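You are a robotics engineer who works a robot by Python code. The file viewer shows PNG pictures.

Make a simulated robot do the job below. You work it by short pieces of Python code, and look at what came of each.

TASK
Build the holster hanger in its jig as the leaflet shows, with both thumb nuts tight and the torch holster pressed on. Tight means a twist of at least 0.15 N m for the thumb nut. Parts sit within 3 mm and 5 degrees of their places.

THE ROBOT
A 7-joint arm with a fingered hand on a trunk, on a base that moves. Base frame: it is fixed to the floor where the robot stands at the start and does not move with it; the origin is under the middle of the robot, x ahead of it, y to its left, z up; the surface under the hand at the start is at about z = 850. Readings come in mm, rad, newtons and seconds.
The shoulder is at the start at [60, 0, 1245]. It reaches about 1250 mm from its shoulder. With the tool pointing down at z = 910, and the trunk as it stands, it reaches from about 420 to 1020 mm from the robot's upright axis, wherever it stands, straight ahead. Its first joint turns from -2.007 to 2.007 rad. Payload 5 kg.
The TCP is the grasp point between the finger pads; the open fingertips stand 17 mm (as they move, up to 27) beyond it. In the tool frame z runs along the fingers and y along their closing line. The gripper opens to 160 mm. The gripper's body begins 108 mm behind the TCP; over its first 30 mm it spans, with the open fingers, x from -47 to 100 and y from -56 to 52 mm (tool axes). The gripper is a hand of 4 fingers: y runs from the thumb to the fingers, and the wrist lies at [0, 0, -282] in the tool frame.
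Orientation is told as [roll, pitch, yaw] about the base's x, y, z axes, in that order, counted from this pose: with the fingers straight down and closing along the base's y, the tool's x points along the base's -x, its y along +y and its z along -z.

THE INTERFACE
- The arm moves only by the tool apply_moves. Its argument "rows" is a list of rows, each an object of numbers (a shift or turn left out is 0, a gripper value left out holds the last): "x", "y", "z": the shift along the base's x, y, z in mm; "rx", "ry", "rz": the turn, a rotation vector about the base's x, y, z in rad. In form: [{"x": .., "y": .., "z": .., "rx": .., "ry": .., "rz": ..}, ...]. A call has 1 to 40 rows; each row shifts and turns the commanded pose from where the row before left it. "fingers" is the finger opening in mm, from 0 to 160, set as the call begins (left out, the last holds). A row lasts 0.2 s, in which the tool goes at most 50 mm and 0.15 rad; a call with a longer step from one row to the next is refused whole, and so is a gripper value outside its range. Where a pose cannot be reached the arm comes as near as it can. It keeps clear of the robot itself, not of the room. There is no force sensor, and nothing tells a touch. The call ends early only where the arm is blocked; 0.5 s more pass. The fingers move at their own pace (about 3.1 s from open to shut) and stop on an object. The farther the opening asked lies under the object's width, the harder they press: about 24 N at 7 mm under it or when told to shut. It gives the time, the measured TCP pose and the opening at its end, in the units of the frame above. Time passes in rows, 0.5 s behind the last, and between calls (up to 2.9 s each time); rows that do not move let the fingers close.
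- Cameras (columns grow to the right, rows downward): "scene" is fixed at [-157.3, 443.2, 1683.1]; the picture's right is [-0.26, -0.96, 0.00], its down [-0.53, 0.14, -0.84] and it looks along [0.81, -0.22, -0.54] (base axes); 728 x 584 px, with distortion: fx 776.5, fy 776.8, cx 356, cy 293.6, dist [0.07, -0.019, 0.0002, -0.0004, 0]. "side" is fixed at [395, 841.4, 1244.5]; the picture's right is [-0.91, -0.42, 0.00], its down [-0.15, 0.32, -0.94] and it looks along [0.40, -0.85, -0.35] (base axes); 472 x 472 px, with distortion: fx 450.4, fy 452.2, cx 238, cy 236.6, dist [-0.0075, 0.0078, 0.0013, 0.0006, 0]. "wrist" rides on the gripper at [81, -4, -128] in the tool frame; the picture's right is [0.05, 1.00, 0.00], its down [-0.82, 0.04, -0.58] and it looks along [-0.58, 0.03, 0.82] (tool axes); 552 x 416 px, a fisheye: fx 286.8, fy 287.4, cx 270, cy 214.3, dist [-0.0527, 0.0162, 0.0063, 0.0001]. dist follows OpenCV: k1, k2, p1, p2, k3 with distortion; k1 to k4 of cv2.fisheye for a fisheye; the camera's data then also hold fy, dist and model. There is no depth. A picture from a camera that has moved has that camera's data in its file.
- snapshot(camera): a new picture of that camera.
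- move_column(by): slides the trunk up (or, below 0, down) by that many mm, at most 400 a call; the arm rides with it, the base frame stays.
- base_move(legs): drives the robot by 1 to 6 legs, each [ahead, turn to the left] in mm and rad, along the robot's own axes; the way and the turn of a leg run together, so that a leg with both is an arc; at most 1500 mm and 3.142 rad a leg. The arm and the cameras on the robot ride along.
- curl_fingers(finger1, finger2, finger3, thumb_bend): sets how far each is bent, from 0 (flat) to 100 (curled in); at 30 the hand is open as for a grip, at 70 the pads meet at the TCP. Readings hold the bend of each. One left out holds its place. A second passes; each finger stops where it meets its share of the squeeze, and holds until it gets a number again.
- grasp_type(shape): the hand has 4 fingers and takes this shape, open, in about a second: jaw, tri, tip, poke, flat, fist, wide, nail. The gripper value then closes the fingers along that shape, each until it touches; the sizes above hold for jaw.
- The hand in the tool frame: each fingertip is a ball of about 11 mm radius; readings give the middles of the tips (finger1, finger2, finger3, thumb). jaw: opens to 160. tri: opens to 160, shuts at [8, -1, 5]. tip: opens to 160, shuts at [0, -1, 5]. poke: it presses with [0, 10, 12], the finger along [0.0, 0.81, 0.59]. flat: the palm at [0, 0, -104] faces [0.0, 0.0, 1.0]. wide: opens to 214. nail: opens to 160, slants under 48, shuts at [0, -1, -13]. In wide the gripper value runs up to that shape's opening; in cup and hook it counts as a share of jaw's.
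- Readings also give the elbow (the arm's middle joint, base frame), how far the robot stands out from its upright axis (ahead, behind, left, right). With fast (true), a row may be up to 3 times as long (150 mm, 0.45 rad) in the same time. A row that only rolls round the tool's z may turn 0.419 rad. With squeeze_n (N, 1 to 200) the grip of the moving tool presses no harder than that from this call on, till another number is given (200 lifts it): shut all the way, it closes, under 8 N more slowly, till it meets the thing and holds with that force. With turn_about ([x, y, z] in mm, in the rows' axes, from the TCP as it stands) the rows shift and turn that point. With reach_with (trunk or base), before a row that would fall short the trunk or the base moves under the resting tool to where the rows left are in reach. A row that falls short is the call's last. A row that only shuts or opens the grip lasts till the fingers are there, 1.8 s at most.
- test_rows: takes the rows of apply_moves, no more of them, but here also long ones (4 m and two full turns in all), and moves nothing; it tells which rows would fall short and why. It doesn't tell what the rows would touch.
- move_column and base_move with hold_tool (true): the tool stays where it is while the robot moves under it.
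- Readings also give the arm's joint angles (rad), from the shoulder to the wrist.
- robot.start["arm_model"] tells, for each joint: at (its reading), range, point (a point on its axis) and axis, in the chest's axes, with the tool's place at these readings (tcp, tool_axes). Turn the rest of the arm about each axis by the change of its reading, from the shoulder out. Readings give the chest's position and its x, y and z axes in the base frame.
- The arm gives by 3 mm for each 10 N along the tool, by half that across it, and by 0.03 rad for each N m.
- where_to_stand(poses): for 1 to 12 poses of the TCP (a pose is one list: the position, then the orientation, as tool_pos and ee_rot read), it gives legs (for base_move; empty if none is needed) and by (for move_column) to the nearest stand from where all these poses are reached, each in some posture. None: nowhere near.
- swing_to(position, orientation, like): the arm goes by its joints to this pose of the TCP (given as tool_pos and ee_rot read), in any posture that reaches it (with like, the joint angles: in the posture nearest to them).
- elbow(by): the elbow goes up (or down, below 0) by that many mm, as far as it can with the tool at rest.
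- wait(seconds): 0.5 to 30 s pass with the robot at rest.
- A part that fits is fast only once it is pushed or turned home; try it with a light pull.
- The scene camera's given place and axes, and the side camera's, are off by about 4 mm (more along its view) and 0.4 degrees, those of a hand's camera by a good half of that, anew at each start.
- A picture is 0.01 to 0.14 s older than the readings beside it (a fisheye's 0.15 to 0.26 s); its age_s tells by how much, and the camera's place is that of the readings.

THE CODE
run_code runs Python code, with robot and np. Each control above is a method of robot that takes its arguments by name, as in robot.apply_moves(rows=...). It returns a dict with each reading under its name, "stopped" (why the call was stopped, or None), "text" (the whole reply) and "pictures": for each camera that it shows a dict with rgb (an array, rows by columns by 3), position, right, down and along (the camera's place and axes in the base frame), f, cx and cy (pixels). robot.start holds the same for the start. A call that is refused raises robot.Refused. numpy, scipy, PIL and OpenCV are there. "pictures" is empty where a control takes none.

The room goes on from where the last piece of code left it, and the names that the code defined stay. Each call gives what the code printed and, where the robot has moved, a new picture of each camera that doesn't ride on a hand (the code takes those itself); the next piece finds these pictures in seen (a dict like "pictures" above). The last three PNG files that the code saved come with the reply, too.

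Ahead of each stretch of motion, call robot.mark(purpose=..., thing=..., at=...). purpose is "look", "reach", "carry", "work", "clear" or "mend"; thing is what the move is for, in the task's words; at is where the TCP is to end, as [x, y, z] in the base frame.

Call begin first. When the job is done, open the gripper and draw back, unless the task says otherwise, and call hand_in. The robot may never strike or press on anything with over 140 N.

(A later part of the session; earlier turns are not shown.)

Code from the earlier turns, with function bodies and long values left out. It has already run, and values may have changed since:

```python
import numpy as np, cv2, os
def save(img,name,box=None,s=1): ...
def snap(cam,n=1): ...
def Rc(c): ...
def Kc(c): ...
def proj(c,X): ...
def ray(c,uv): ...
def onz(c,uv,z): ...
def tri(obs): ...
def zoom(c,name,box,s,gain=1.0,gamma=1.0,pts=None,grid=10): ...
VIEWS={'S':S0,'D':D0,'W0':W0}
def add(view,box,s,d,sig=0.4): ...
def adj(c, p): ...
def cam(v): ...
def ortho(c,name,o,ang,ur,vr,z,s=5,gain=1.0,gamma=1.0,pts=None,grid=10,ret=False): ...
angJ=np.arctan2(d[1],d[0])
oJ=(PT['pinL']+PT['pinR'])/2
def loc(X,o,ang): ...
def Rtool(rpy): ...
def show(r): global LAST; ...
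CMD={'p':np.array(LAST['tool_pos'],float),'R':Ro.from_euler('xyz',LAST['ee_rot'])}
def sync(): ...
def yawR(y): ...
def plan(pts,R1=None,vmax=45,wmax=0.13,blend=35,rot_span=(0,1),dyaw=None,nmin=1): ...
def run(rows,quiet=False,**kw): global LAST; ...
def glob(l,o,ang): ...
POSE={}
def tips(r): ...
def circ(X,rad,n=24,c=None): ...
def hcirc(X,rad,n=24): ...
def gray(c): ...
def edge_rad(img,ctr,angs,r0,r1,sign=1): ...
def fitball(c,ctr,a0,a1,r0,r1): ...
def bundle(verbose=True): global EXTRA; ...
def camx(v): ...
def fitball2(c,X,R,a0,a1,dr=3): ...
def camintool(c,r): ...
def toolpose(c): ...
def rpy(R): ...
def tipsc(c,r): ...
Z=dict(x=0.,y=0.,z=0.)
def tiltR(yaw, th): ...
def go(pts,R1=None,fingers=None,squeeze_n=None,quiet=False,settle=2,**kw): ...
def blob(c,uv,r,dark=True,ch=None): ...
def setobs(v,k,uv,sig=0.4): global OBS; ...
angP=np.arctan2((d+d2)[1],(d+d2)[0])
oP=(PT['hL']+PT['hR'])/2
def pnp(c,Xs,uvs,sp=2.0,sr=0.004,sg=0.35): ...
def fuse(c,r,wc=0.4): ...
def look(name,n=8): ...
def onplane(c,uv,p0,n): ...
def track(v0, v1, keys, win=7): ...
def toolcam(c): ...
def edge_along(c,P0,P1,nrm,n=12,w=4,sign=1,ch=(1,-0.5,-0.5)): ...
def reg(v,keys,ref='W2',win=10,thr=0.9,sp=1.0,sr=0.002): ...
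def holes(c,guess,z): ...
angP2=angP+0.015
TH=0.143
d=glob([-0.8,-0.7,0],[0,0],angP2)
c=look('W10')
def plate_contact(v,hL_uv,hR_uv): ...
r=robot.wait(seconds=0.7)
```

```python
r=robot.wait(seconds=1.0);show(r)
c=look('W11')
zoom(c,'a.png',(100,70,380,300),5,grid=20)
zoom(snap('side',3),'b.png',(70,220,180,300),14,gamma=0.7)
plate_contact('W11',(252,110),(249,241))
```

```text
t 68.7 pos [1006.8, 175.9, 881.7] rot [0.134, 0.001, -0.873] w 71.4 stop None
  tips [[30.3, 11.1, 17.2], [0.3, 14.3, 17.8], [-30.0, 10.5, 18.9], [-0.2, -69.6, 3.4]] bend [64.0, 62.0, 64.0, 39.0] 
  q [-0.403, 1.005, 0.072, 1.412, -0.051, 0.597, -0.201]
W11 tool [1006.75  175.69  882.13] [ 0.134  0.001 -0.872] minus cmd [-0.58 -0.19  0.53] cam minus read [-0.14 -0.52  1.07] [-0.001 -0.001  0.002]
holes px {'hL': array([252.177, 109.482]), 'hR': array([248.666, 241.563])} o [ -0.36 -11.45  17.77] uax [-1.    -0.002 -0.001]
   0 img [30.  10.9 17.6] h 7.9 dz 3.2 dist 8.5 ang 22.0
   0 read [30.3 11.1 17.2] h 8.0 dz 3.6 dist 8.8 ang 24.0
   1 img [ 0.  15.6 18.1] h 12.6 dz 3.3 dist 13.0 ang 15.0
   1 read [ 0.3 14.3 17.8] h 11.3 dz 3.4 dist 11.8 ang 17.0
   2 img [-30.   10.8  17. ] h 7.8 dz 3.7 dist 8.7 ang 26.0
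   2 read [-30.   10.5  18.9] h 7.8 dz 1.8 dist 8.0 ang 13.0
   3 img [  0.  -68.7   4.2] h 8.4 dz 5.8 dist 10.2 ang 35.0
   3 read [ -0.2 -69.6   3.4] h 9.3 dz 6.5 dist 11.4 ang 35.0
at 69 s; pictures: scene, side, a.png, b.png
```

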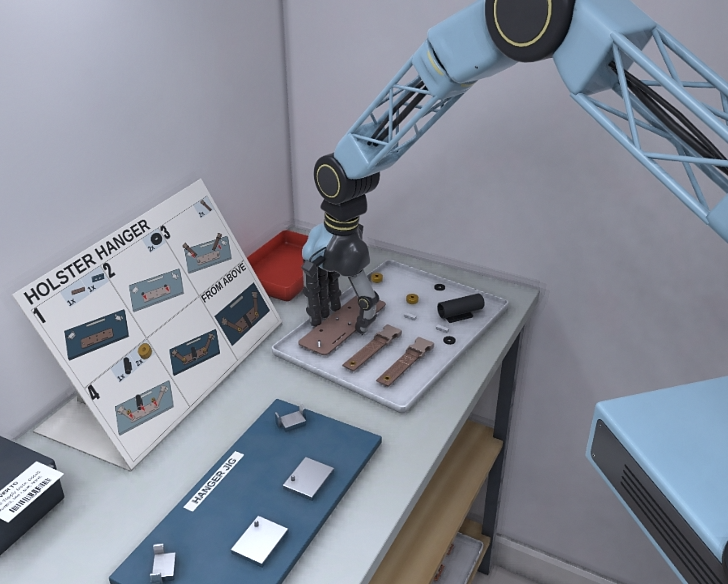

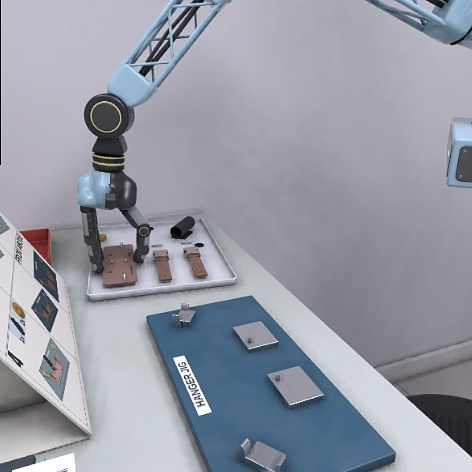

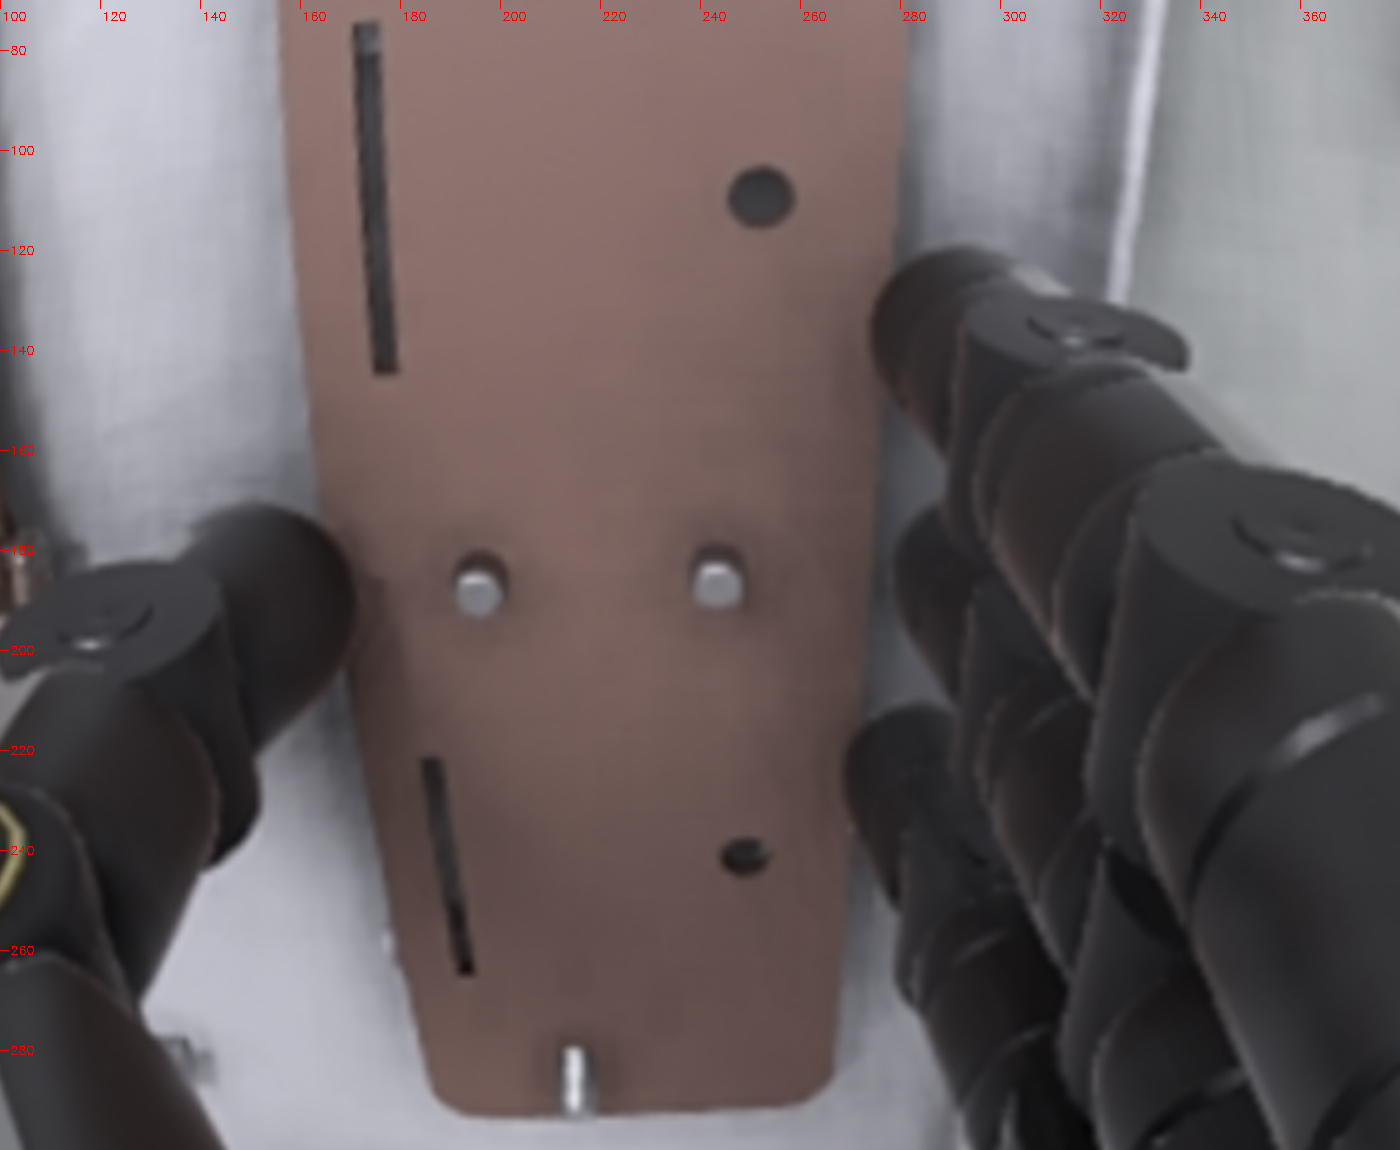

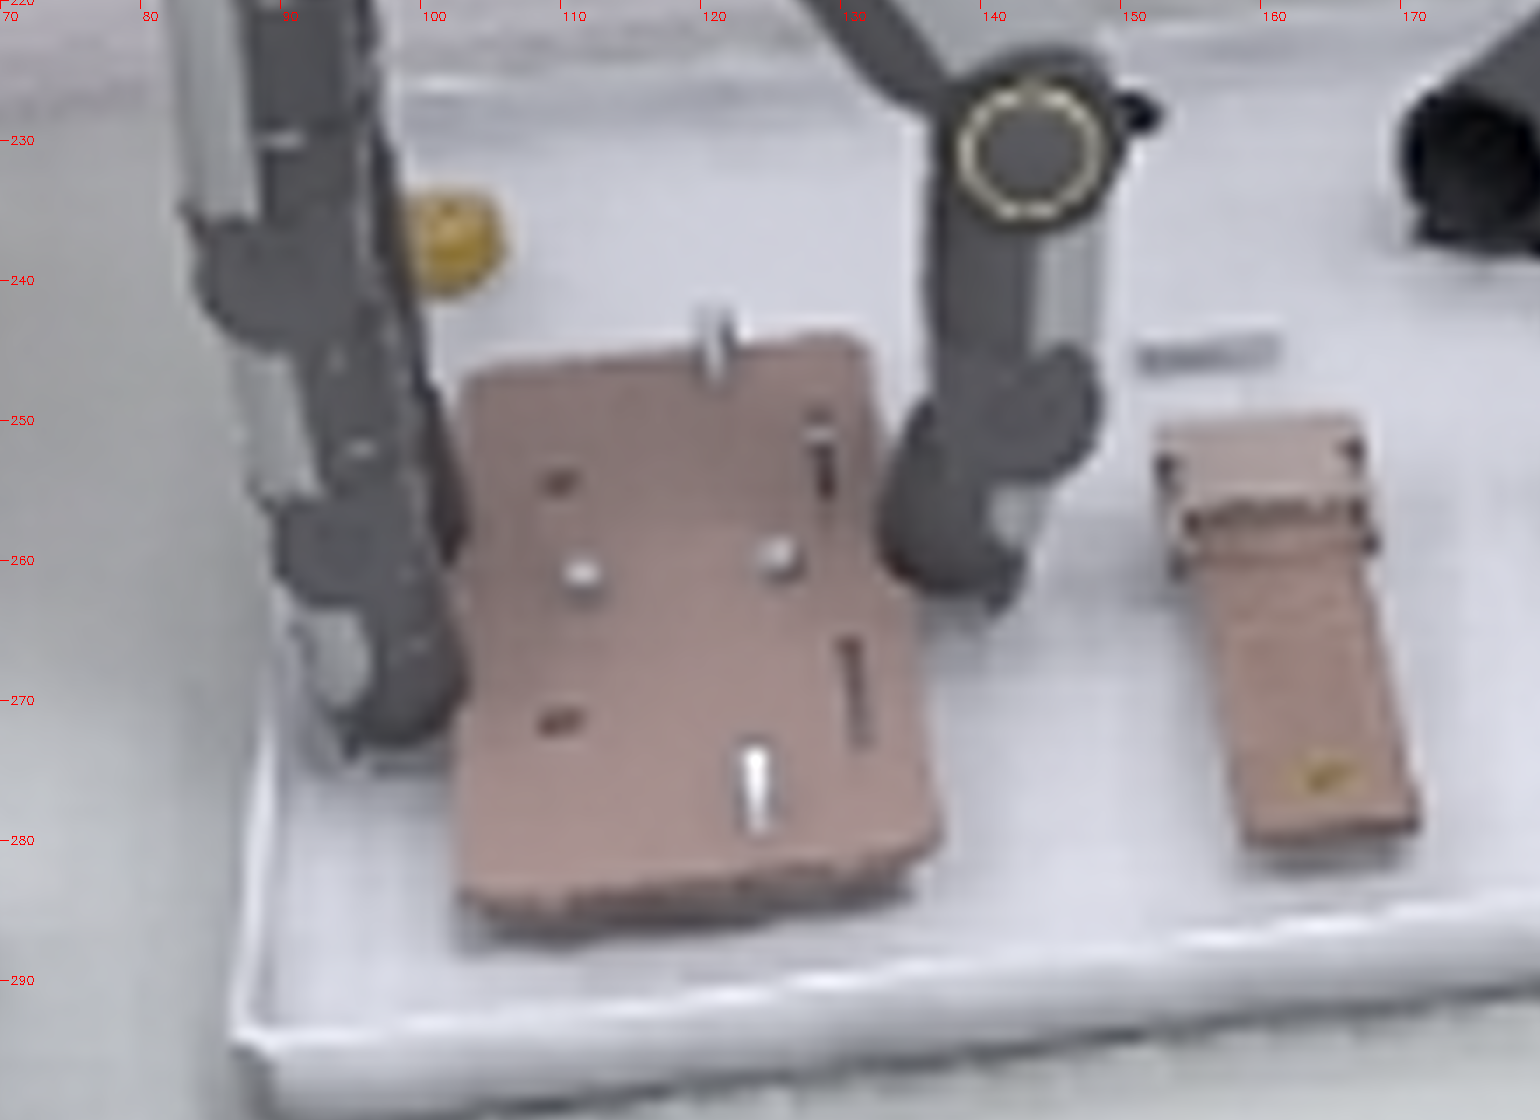

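```python
r=run([dict(Z)],squeeze_n=14,quiet=True)
r=robot.curl_fingers(thumb_bend=37);show(r)
r=robot.wait(seconds=1.0);show(r)
c=look('W12')
zoom(snap('side',3),'b.png',(70,220,180,300),14,gamma=0.7)
plate_contact('W12',(250,110),(247,241))
```

```text
t 70.6 pos [1007.0, 176.3, 881.5] rot [0.136, 0.001, -0.873] w 79.1 stop None
  tips [[29.7, 10.1, 17.9], [0.3, 14.3, 17.8], [-29.5, 7.1, 17.4], [-0.1, -77.2, 3.2]] bend [64.0, 62.0, 65.0, 40.0] 
  q [-0.403, 1.005, 0.072, 1.412, -0.051, 0.593, -0.201]
t 71.6 pos [1007.0, 176.3, 881.5] rot [0.136, 0.001, -0.873] w 84.9 stop None
  tips [[29.7, 10.1, 17.9], [0.3, 14.3, 17.8], [-29.5, 7.1, 17.4], [0.3, -84.1, 2.8]] bend [64.0, 62.0, 65.0, 39.0] 
  q [-0.403, 1.005, 0.072, 1.412, -0.051, 0.592, -0.201]
W12 tool [1006.62  176.23  881.35] [ 0.136  0.001 -0.871] minus cmd [-0.7   0.35 -0.25] cam minus read [-0.95 -0.17 -0.37] [-0.    -0.001  0.003]
holes px {'hL': array([245.224, 109.757]), 'hR': array([240.867, 242.363])} o [ -0.37 -15.85  16.65] uax [-1.    -0.02  -0.003]
   0 img [30.   8.7 15.5] h 9.4 dz 4.5 dist 10.4 ang 26.0
   0 read [29.7 10.1 17.9] h 11.1 dz 2.3 dist 11.3 ang 12.0
   1 img [ 0.  15.3 18.6] h 16.9 dz 2.3 dist 17.1 ang 8.0
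   1 read [ 0.3 14.3 17.8] h 15.8 dz 3.0 dist 16.1 ang 11.0
   2 img [-30.    6.7  16.1] h 8.7 dz 3.6 dist 9.4 ang 22.0
   2 read [-29.5   7.1  17.4] h 9.2 dz 2.4 dist 9.5 ang 14.0
   3 img [  0.  -82.2   3.4] h 17.3 dz 4.2 dist 17.8 ang 14.0
   3 read [  0.3 -84.1   2.8] h 19.3 dz 4.5 dist 19.8 ang 13.0
at 72 s; pictures: scene, side, b.png
```

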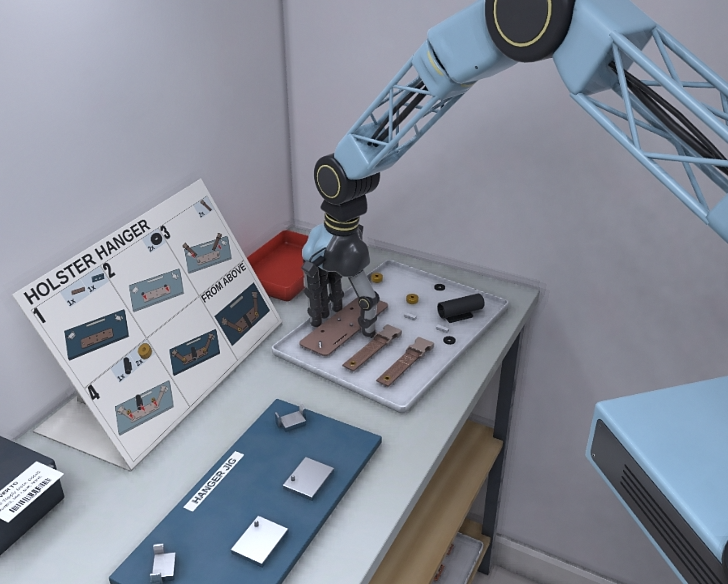

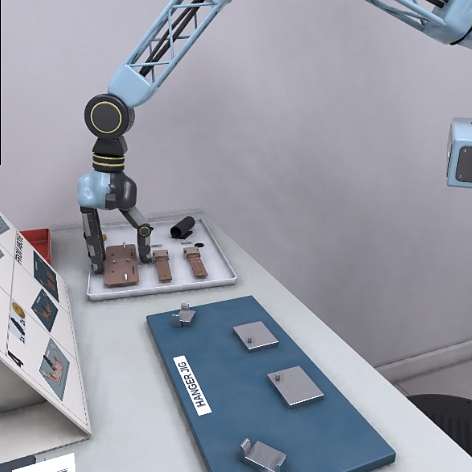

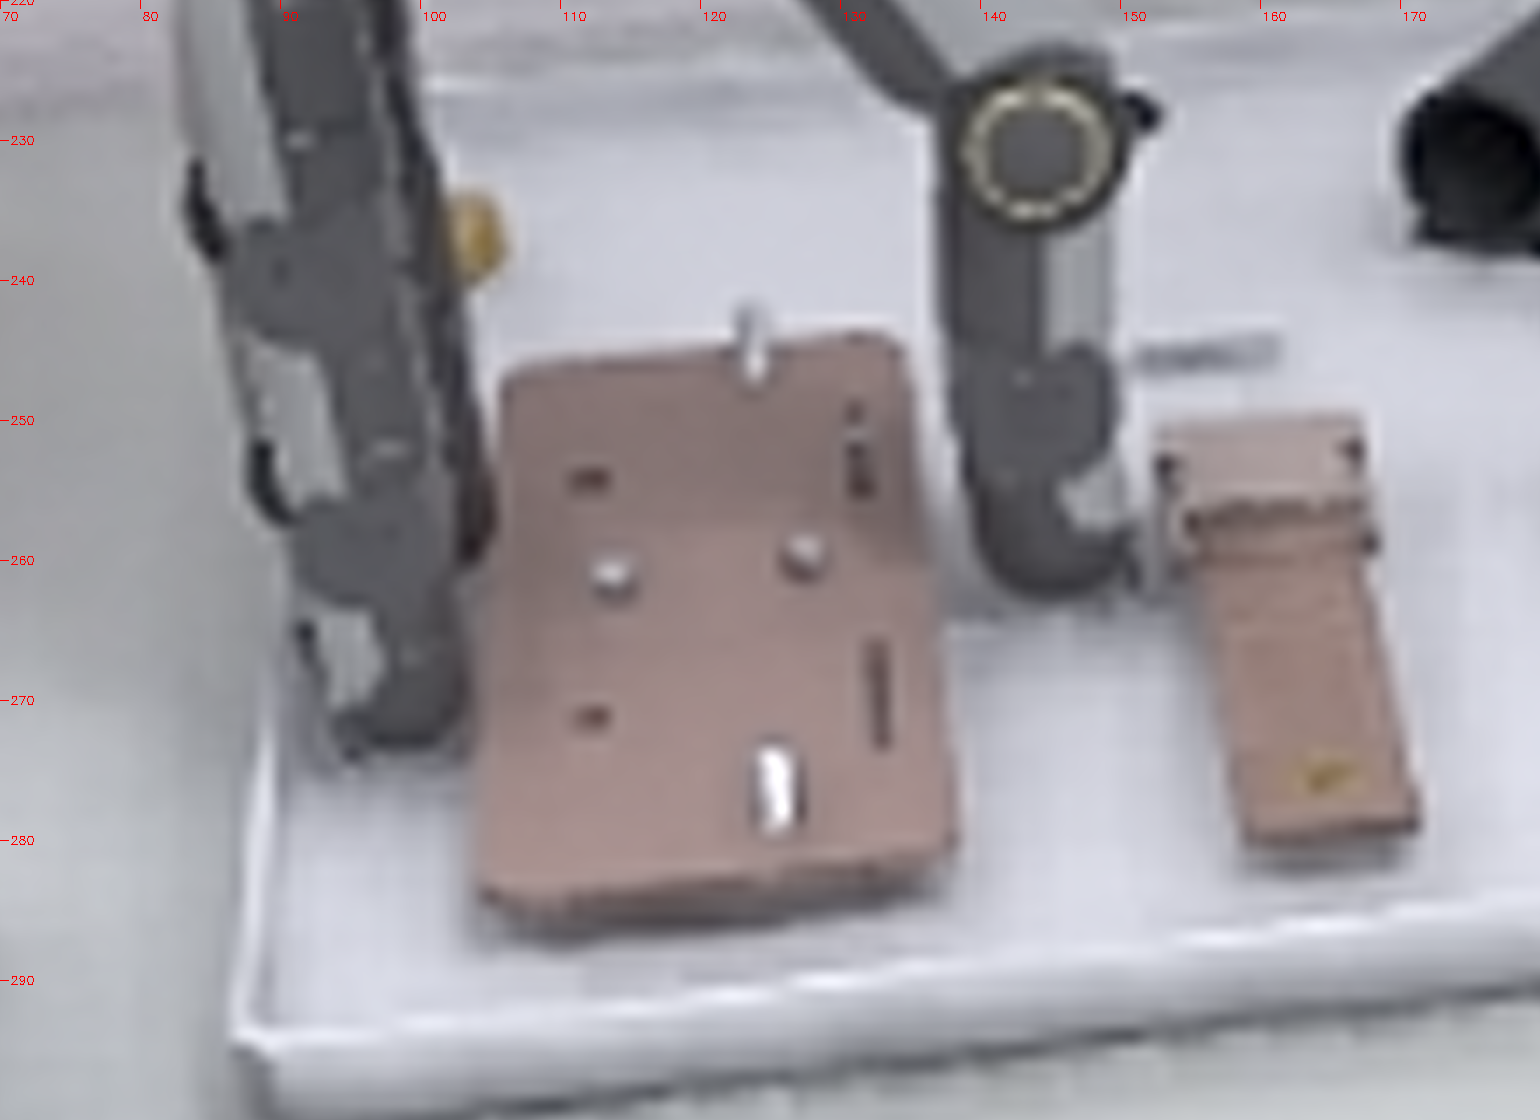

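```python
r=go([CMD['p']+[0,0,-0.3]],tiltR(angP2-0.003,0.147),settle=0,quiet=True)
r=robot.curl_fingers(thumb_bend=43);show(r)
r=robot.wait(seconds=1.0);show(r)
c=look('W13')
zoom(c,'a.png',(100,70,380,300),5,grid=20)
zoom(snap('side',3),'b.png',(70,220,180,300),14,gamma=0.7)
plate_contact('W13',(247,110),(244,242))
```

```text
t 73.3 pos [1006.6, 175.9, 881.7] rot [0.139, 0.004, -0.873] w 73.9 stop None
  tips [[30.3, 11.5, 17.8], [0.3, 14.3, 17.8], [-30.2, 9.6, 17.3], [0.9, -69.2, 3.8]] bend [63.0, 62.0, 64.0, 38.0] 
  q [-0.398, 1.004, 0.077, 1.415, -0.049, 0.588, -0.204]
t 74.3 pos [1006.6, 175.9, 881.7] rot [0.142, 0.004, -0.871] w 73.8 stop None
  tips [[30.1, 13.1, 17.1], [0.3, 14.3, 17.8], [-30.2, 9.6, 17.3], [0.9, -69.2, 3.8]] bend [63.0, 62.0, 64.0, 38.0] 
  q [-0.398, 1.004, 0.077, 1.417, -0.049, 0.586, -0.204]
W13 tool [1006.88  176.05  882.18] [ 0.142  0.004 -0.87 ] minus cmd [-0.45  0.17  0.88] cam minus read [0.7  0.36 1.21] [-0.     0.     0.002]
holes px {'hL': array([257.822, 110.539]), 'hR': array([246.622, 242.906])} o [ -0.72 -10.62  17.11] uax [-0.999 -0.05  -0.011]
   0 img [30.  12.6 17.8] h 7.3 dz 2.7 dist 7.8 ang 20.0
   0 read [30.1 13.1 17.1] h 7.7 dz 3.5 dist 8.4 ang 24.0
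   1 img [ 0.  15.1 17.8] h 11.3 dz 3.0 dist 11.7 ang 15.0
   1 read [ 0.3 14.3 17.8] h 10.5 dz 2.8 dist 10.9 ang 15.0
   2 img [-30.    8.9  16.4] h 6.5 dz 3.3 dist 7.3 ang 27.0
   2 read [-30.2   9.6  17.3] h 7.3 dz 2.5 dist 7.7 ang 19.0
   3 img [  0.  -69.4   3.9] h 9.8 dz 4.8 dist 10.9 ang 26.0
   3 read [  0.9 -69.2   3.8] h 9.7 dz 4.9 dist 10.8 ang 27.0
at 74 s; pictures: scene, side, a.png, b.png
```

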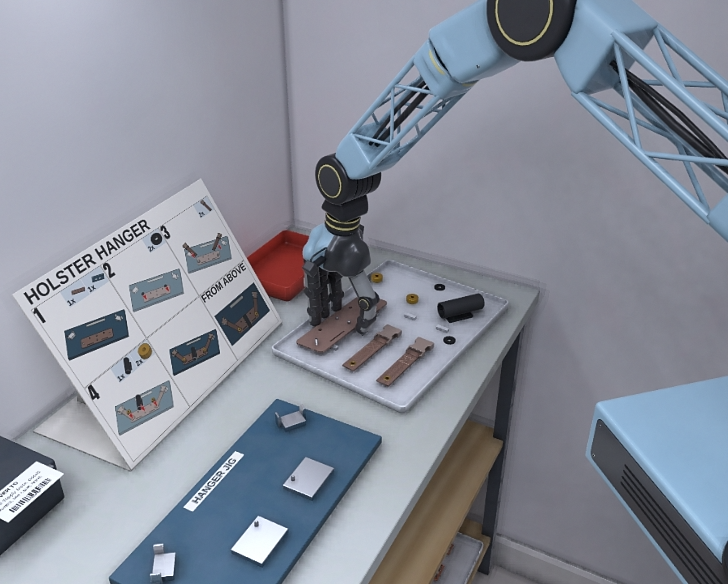

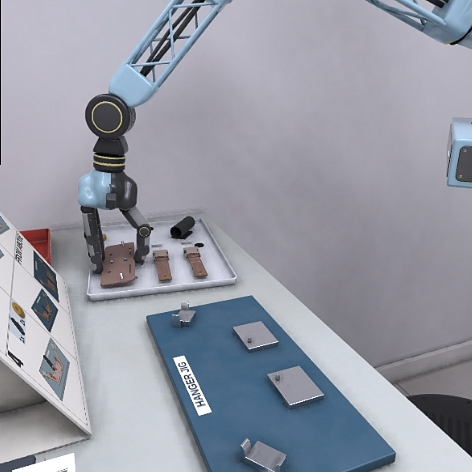

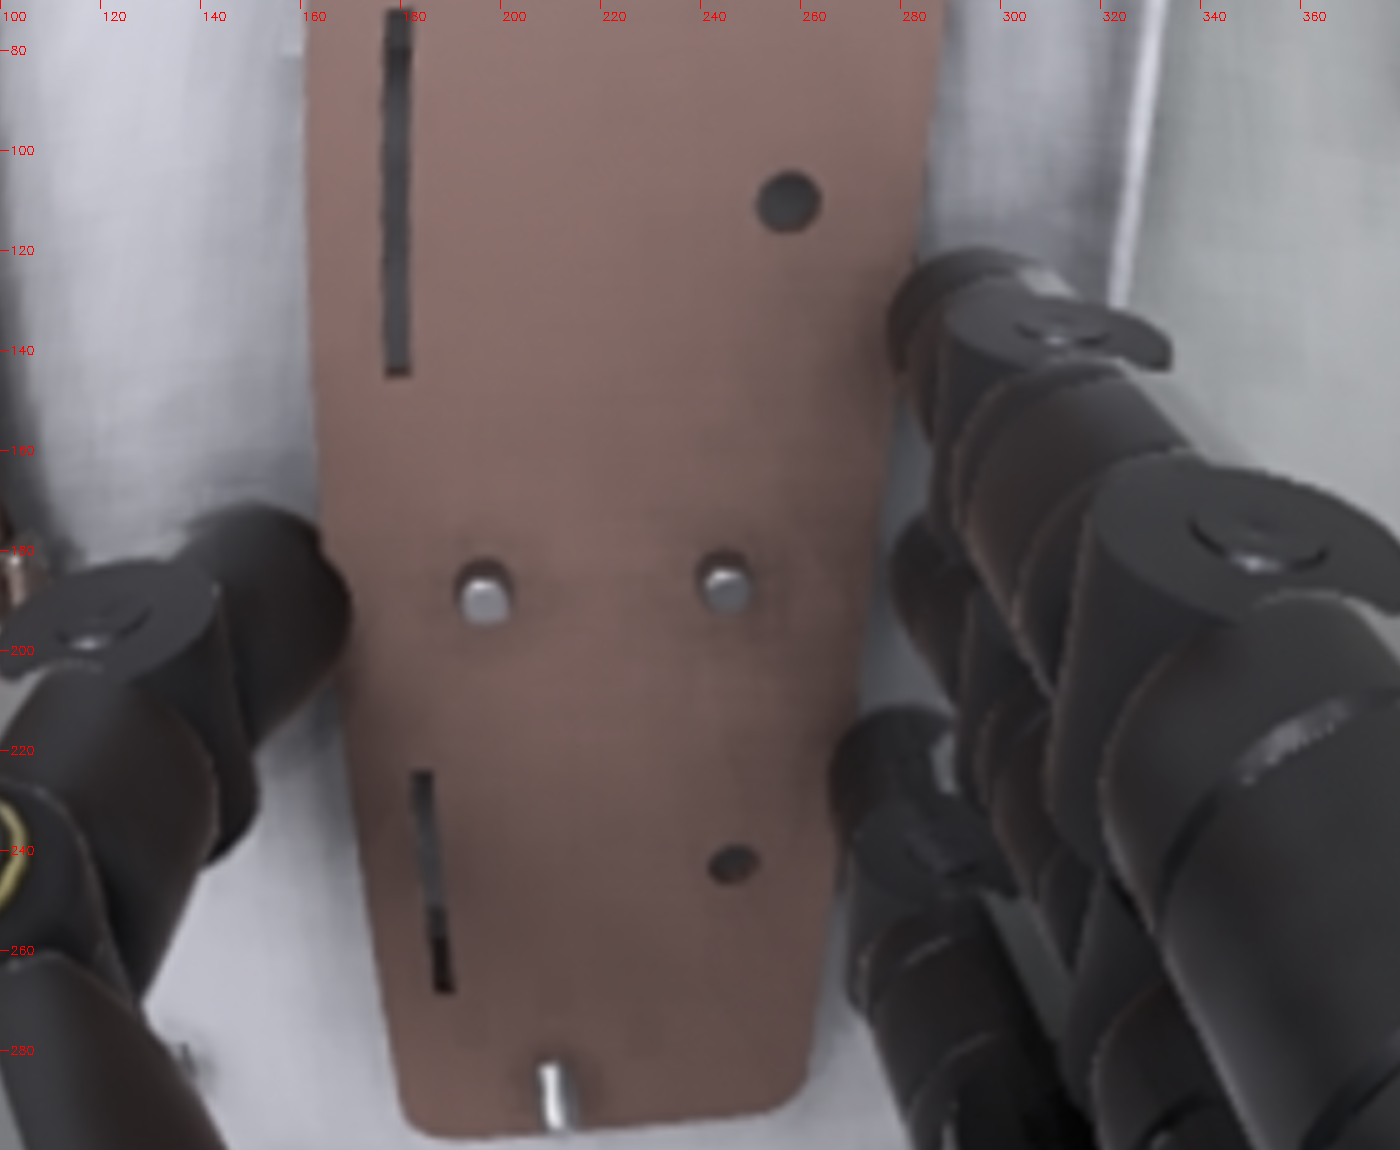

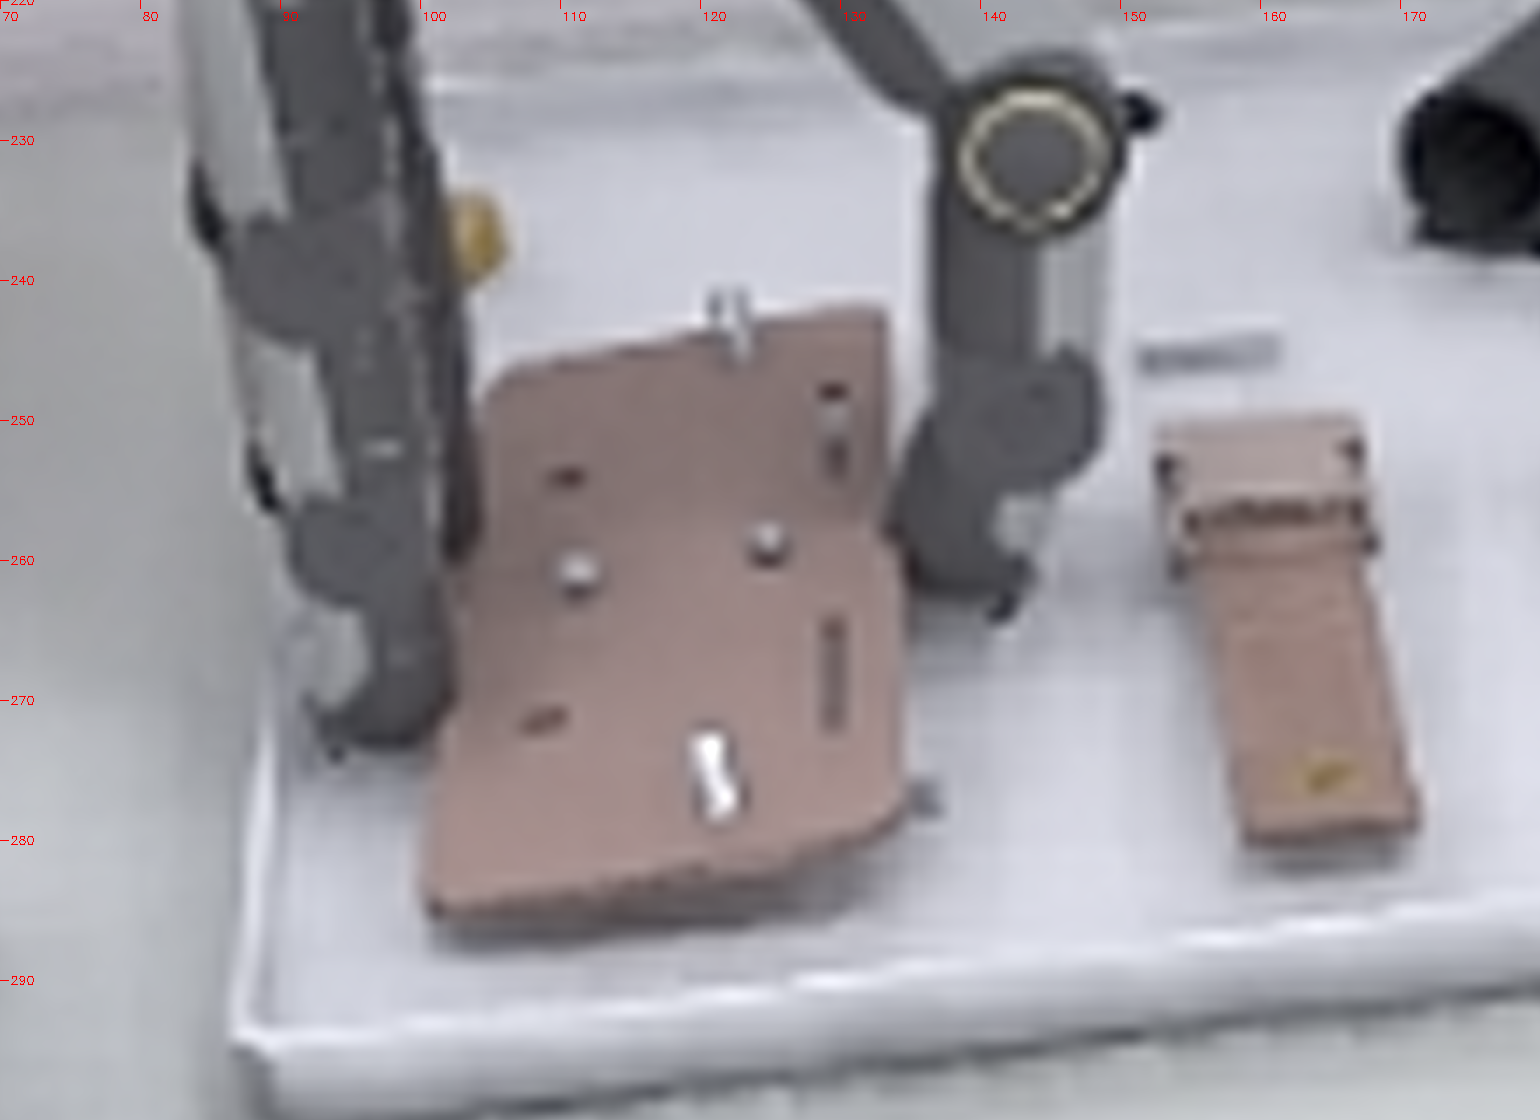

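```python
robot.mark(purpose='carry',thing='hanger plate',at=glob([0,10,893],oJ,angJ).tolist())
r=run([dict(z=2.),dict(z=4.),dict(z=6.),dict(z=7.),dict(z=6.),dict(z=3.),dict(Z)])
c=look('W14')
zoom(c,'a.png',(0,0,552,416),2.5,grid=20)
zoom(snap('side',3),'b.png',(70,210,180,300),12,gamma=0.7)
```

```text
t 75.8 pos [1006.0, 175.8, 909.5] rot [0.145, 0.005, -0.87] w 65.0 stop None
  tips [[30.1, 9.3, 18.1], [0.3, 14.3, 17.8], [-29.8, 3.6, 16.7], [-0.7, -62.1, 3.4]] bend [64.0, 62.0, 67.0, 38.0] 
  q [-0.394, 0.963, 0.08, 1.429, -0.047, 0.613, -0.204]
  cmd [1007.3  175.9  909.3] [ 0.147  0.    -0.872] err [-1.3 -0.1  0.2]
W14 tool [1005.96  175.49  909.83] [ 0.145  0.005 -0.87 ] minus cmd [-1.37 -0.39  0.53] cam minus read [-0.1  -0.78  0.82] [-0.001 -0.     0.   ]
at 76 s; pictures: scene, side, a.png, b.png
```

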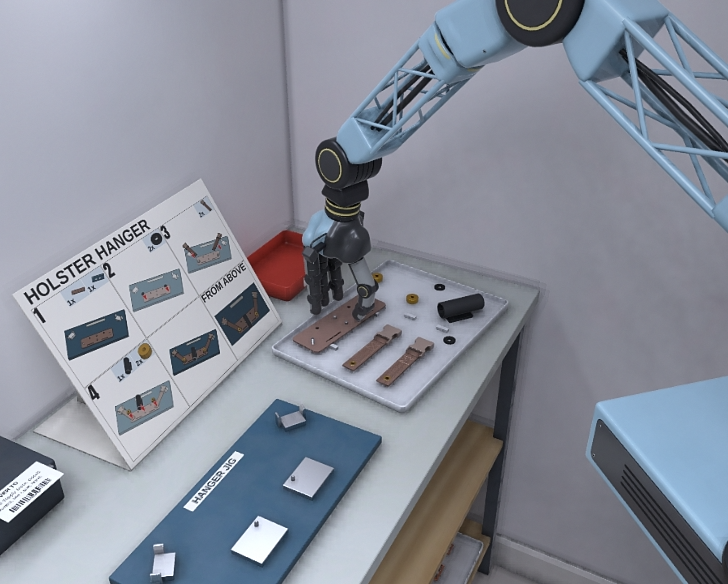

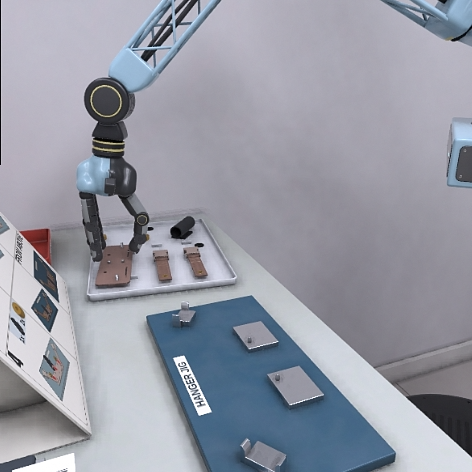

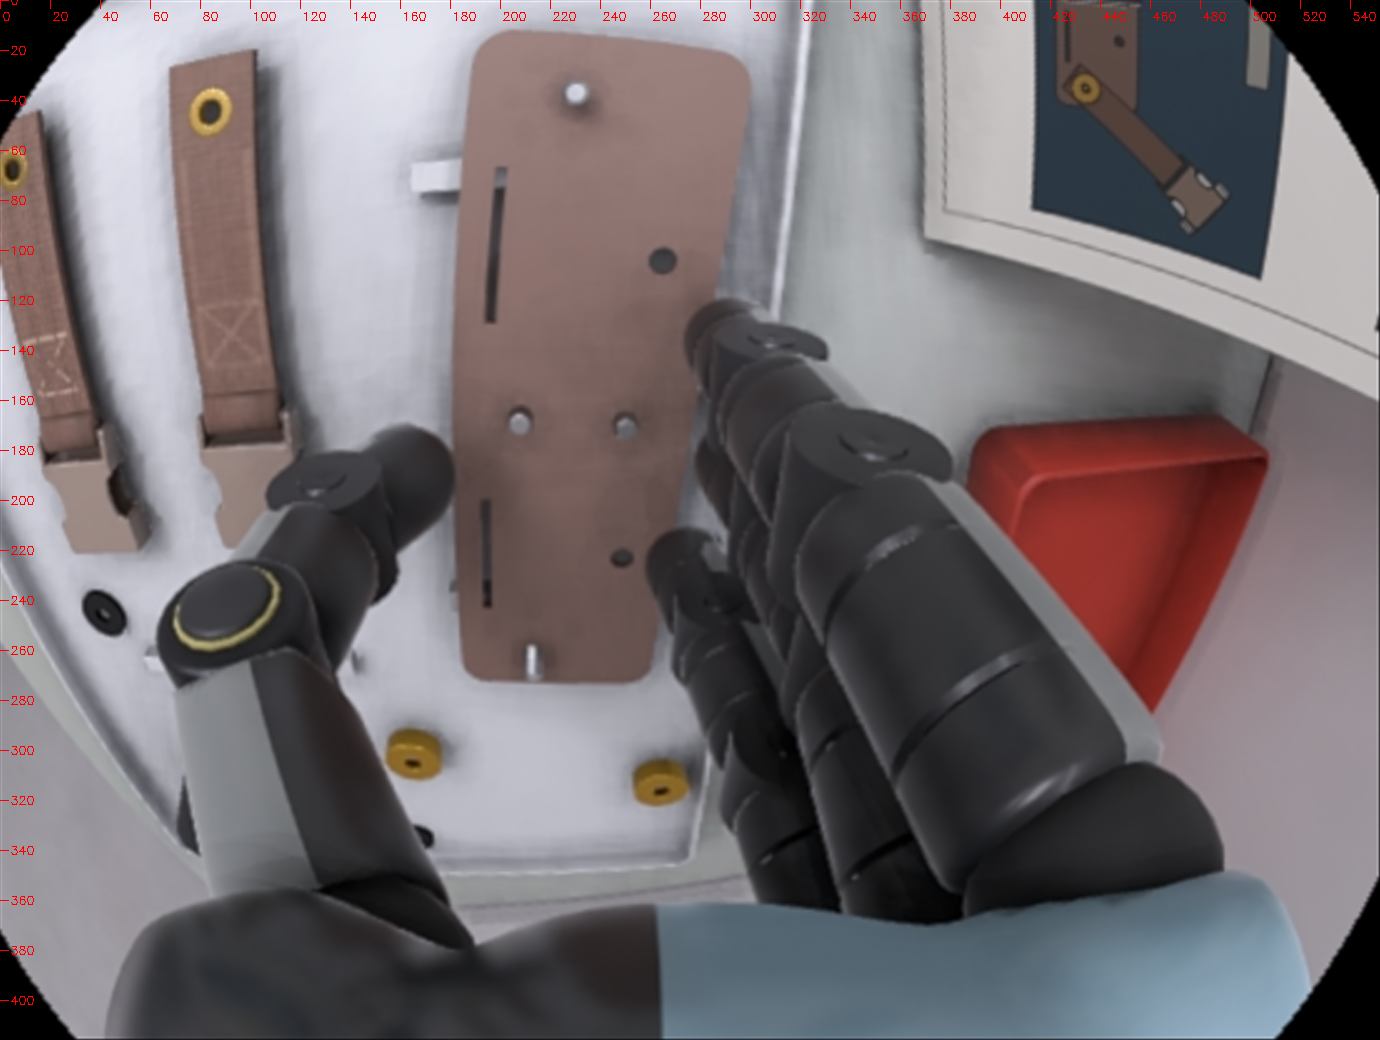

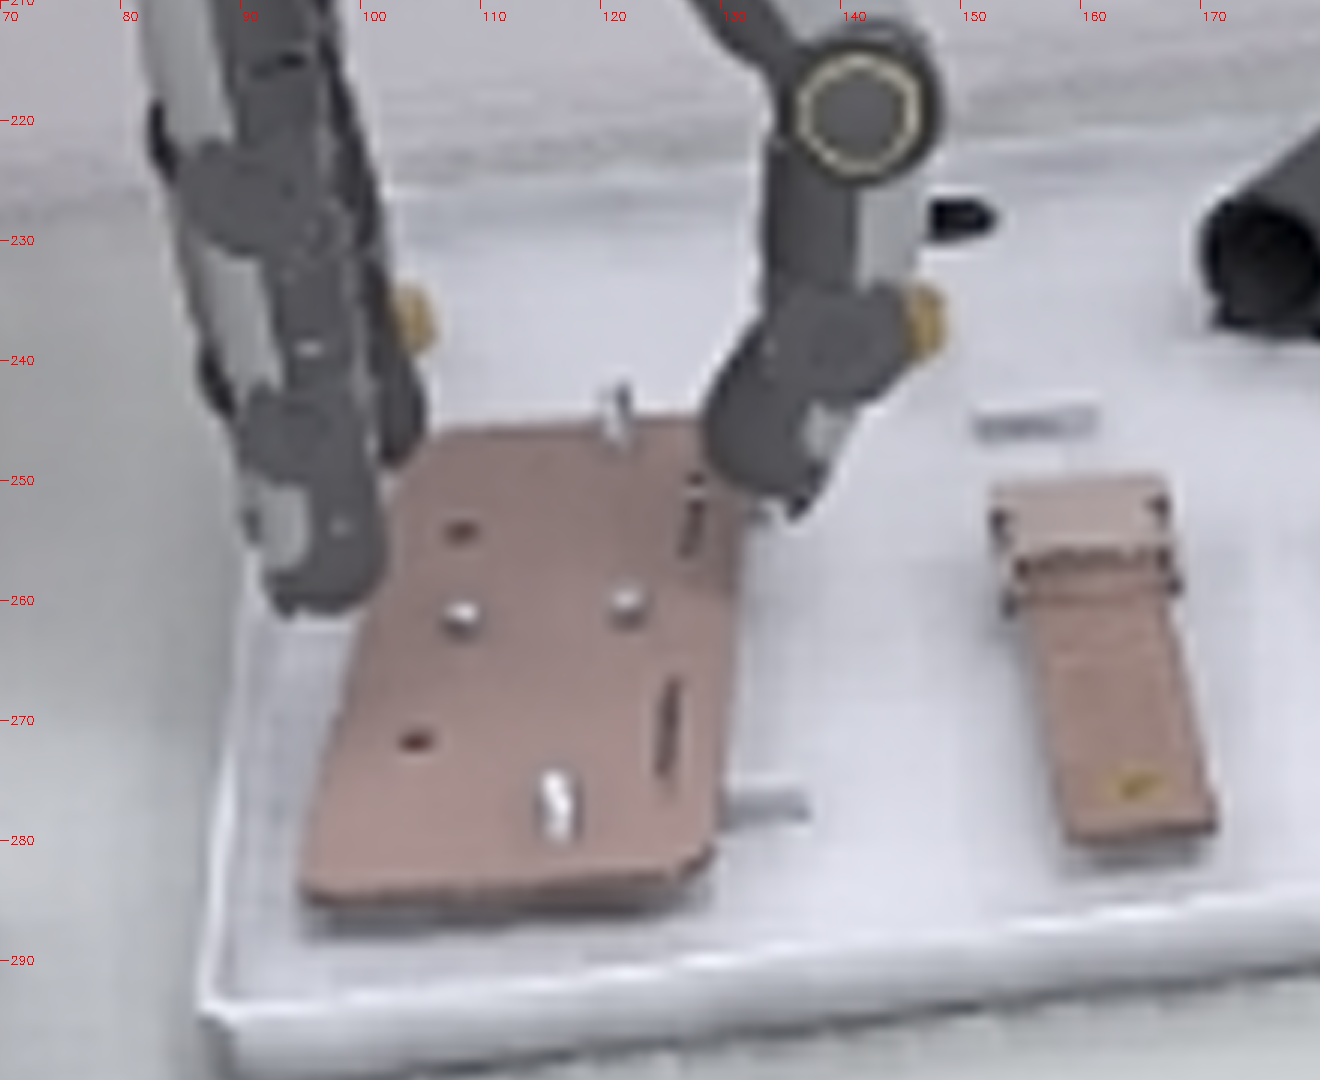

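```python
robot.mark(purpose='mend',thing='hanger plate (slid out; change to the nail pinch on its snap studs)',at=glob([0,-8,915],oP,angP).tolist())
r=go([glob([0,-8,915],oP,angP)],yawR(angP-0.07),vmax=12,settle=0,quiet=True,squeeze_n=20)
r=robot.grasp_type(shape='nail');show(r)
r=run([dict(Z)]*8,fingers=44)
r=robot.wait(seconds=1.0);show(r)
c=look('W15')
zoom(c,'a.png',(0,0,552,416),2.5,grid=20)
D15=snap('side',6);S15=snap('scene',6)
zoom(D15,'b.png',(40,170,170,290),11,gamma=0.7)
```

```text
t 77.8 pos [988.8, 159.4, 915.4] rot [0.002, -0.003, -0.953] w 160.2 stop None
  tips [[30.5, 113.1, -5.6], [0.0, 86.1, 8.4], [-30.0, 119.0, -9.8], [0.6, -91.1, 5.7]] bend [10.0, 31.0, 5.0, 31.0] 
  q [-0.436, 0.974, 0.031, 1.375, -0.042, 0.791, -0.115]
t 82.2 pos [988.7, 159.3, 915.3] rot [0.002, -0.003, -0.953] w 42.8 stop None
  tips [[29.7, 118.6, -9.4], [0.1, 32.2, -11.8], [-30.0, 118.2, -8.6], [-0.2, -34.7, -13.8]] bend [5.0, 64.0, 6.0, 50.0] 
  q [-0.436, 0.974, 0.031, 1.375, -0.042, 0.791, -0.115]
  cmd [988.2 160.6 915. ] [ 0.     0.    -0.954] err [ 0.5 -1.3  0.3]
t 83.2 pos [988.7, 159.3, 915.3] rot [0.002, -0.003, -0.953] w 42.8 stop None
  tips [[29.7, 118.6, -9.4], [0.1, 32.2, -11.8], [-29.9, 124.4, -15.1], [-0.2, -34.7, -13.8]] bend [5.0, 64.0, 2.0, 50.0] 
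  q [-0.436, 0.974, 0.031, 1.375, -0.042, 0.791, -0.115]
W15 tool [988.31 159.49 915.66] [ 0.001 -0.003 -0.952] minus cmd [ 0.09 -1.11  0.66] cam minus read [-0.98  0.48  0.9 ] [-0.002 -0.001  0.002]
at 83 s; pictures: scene, side, a.png, b.png
```

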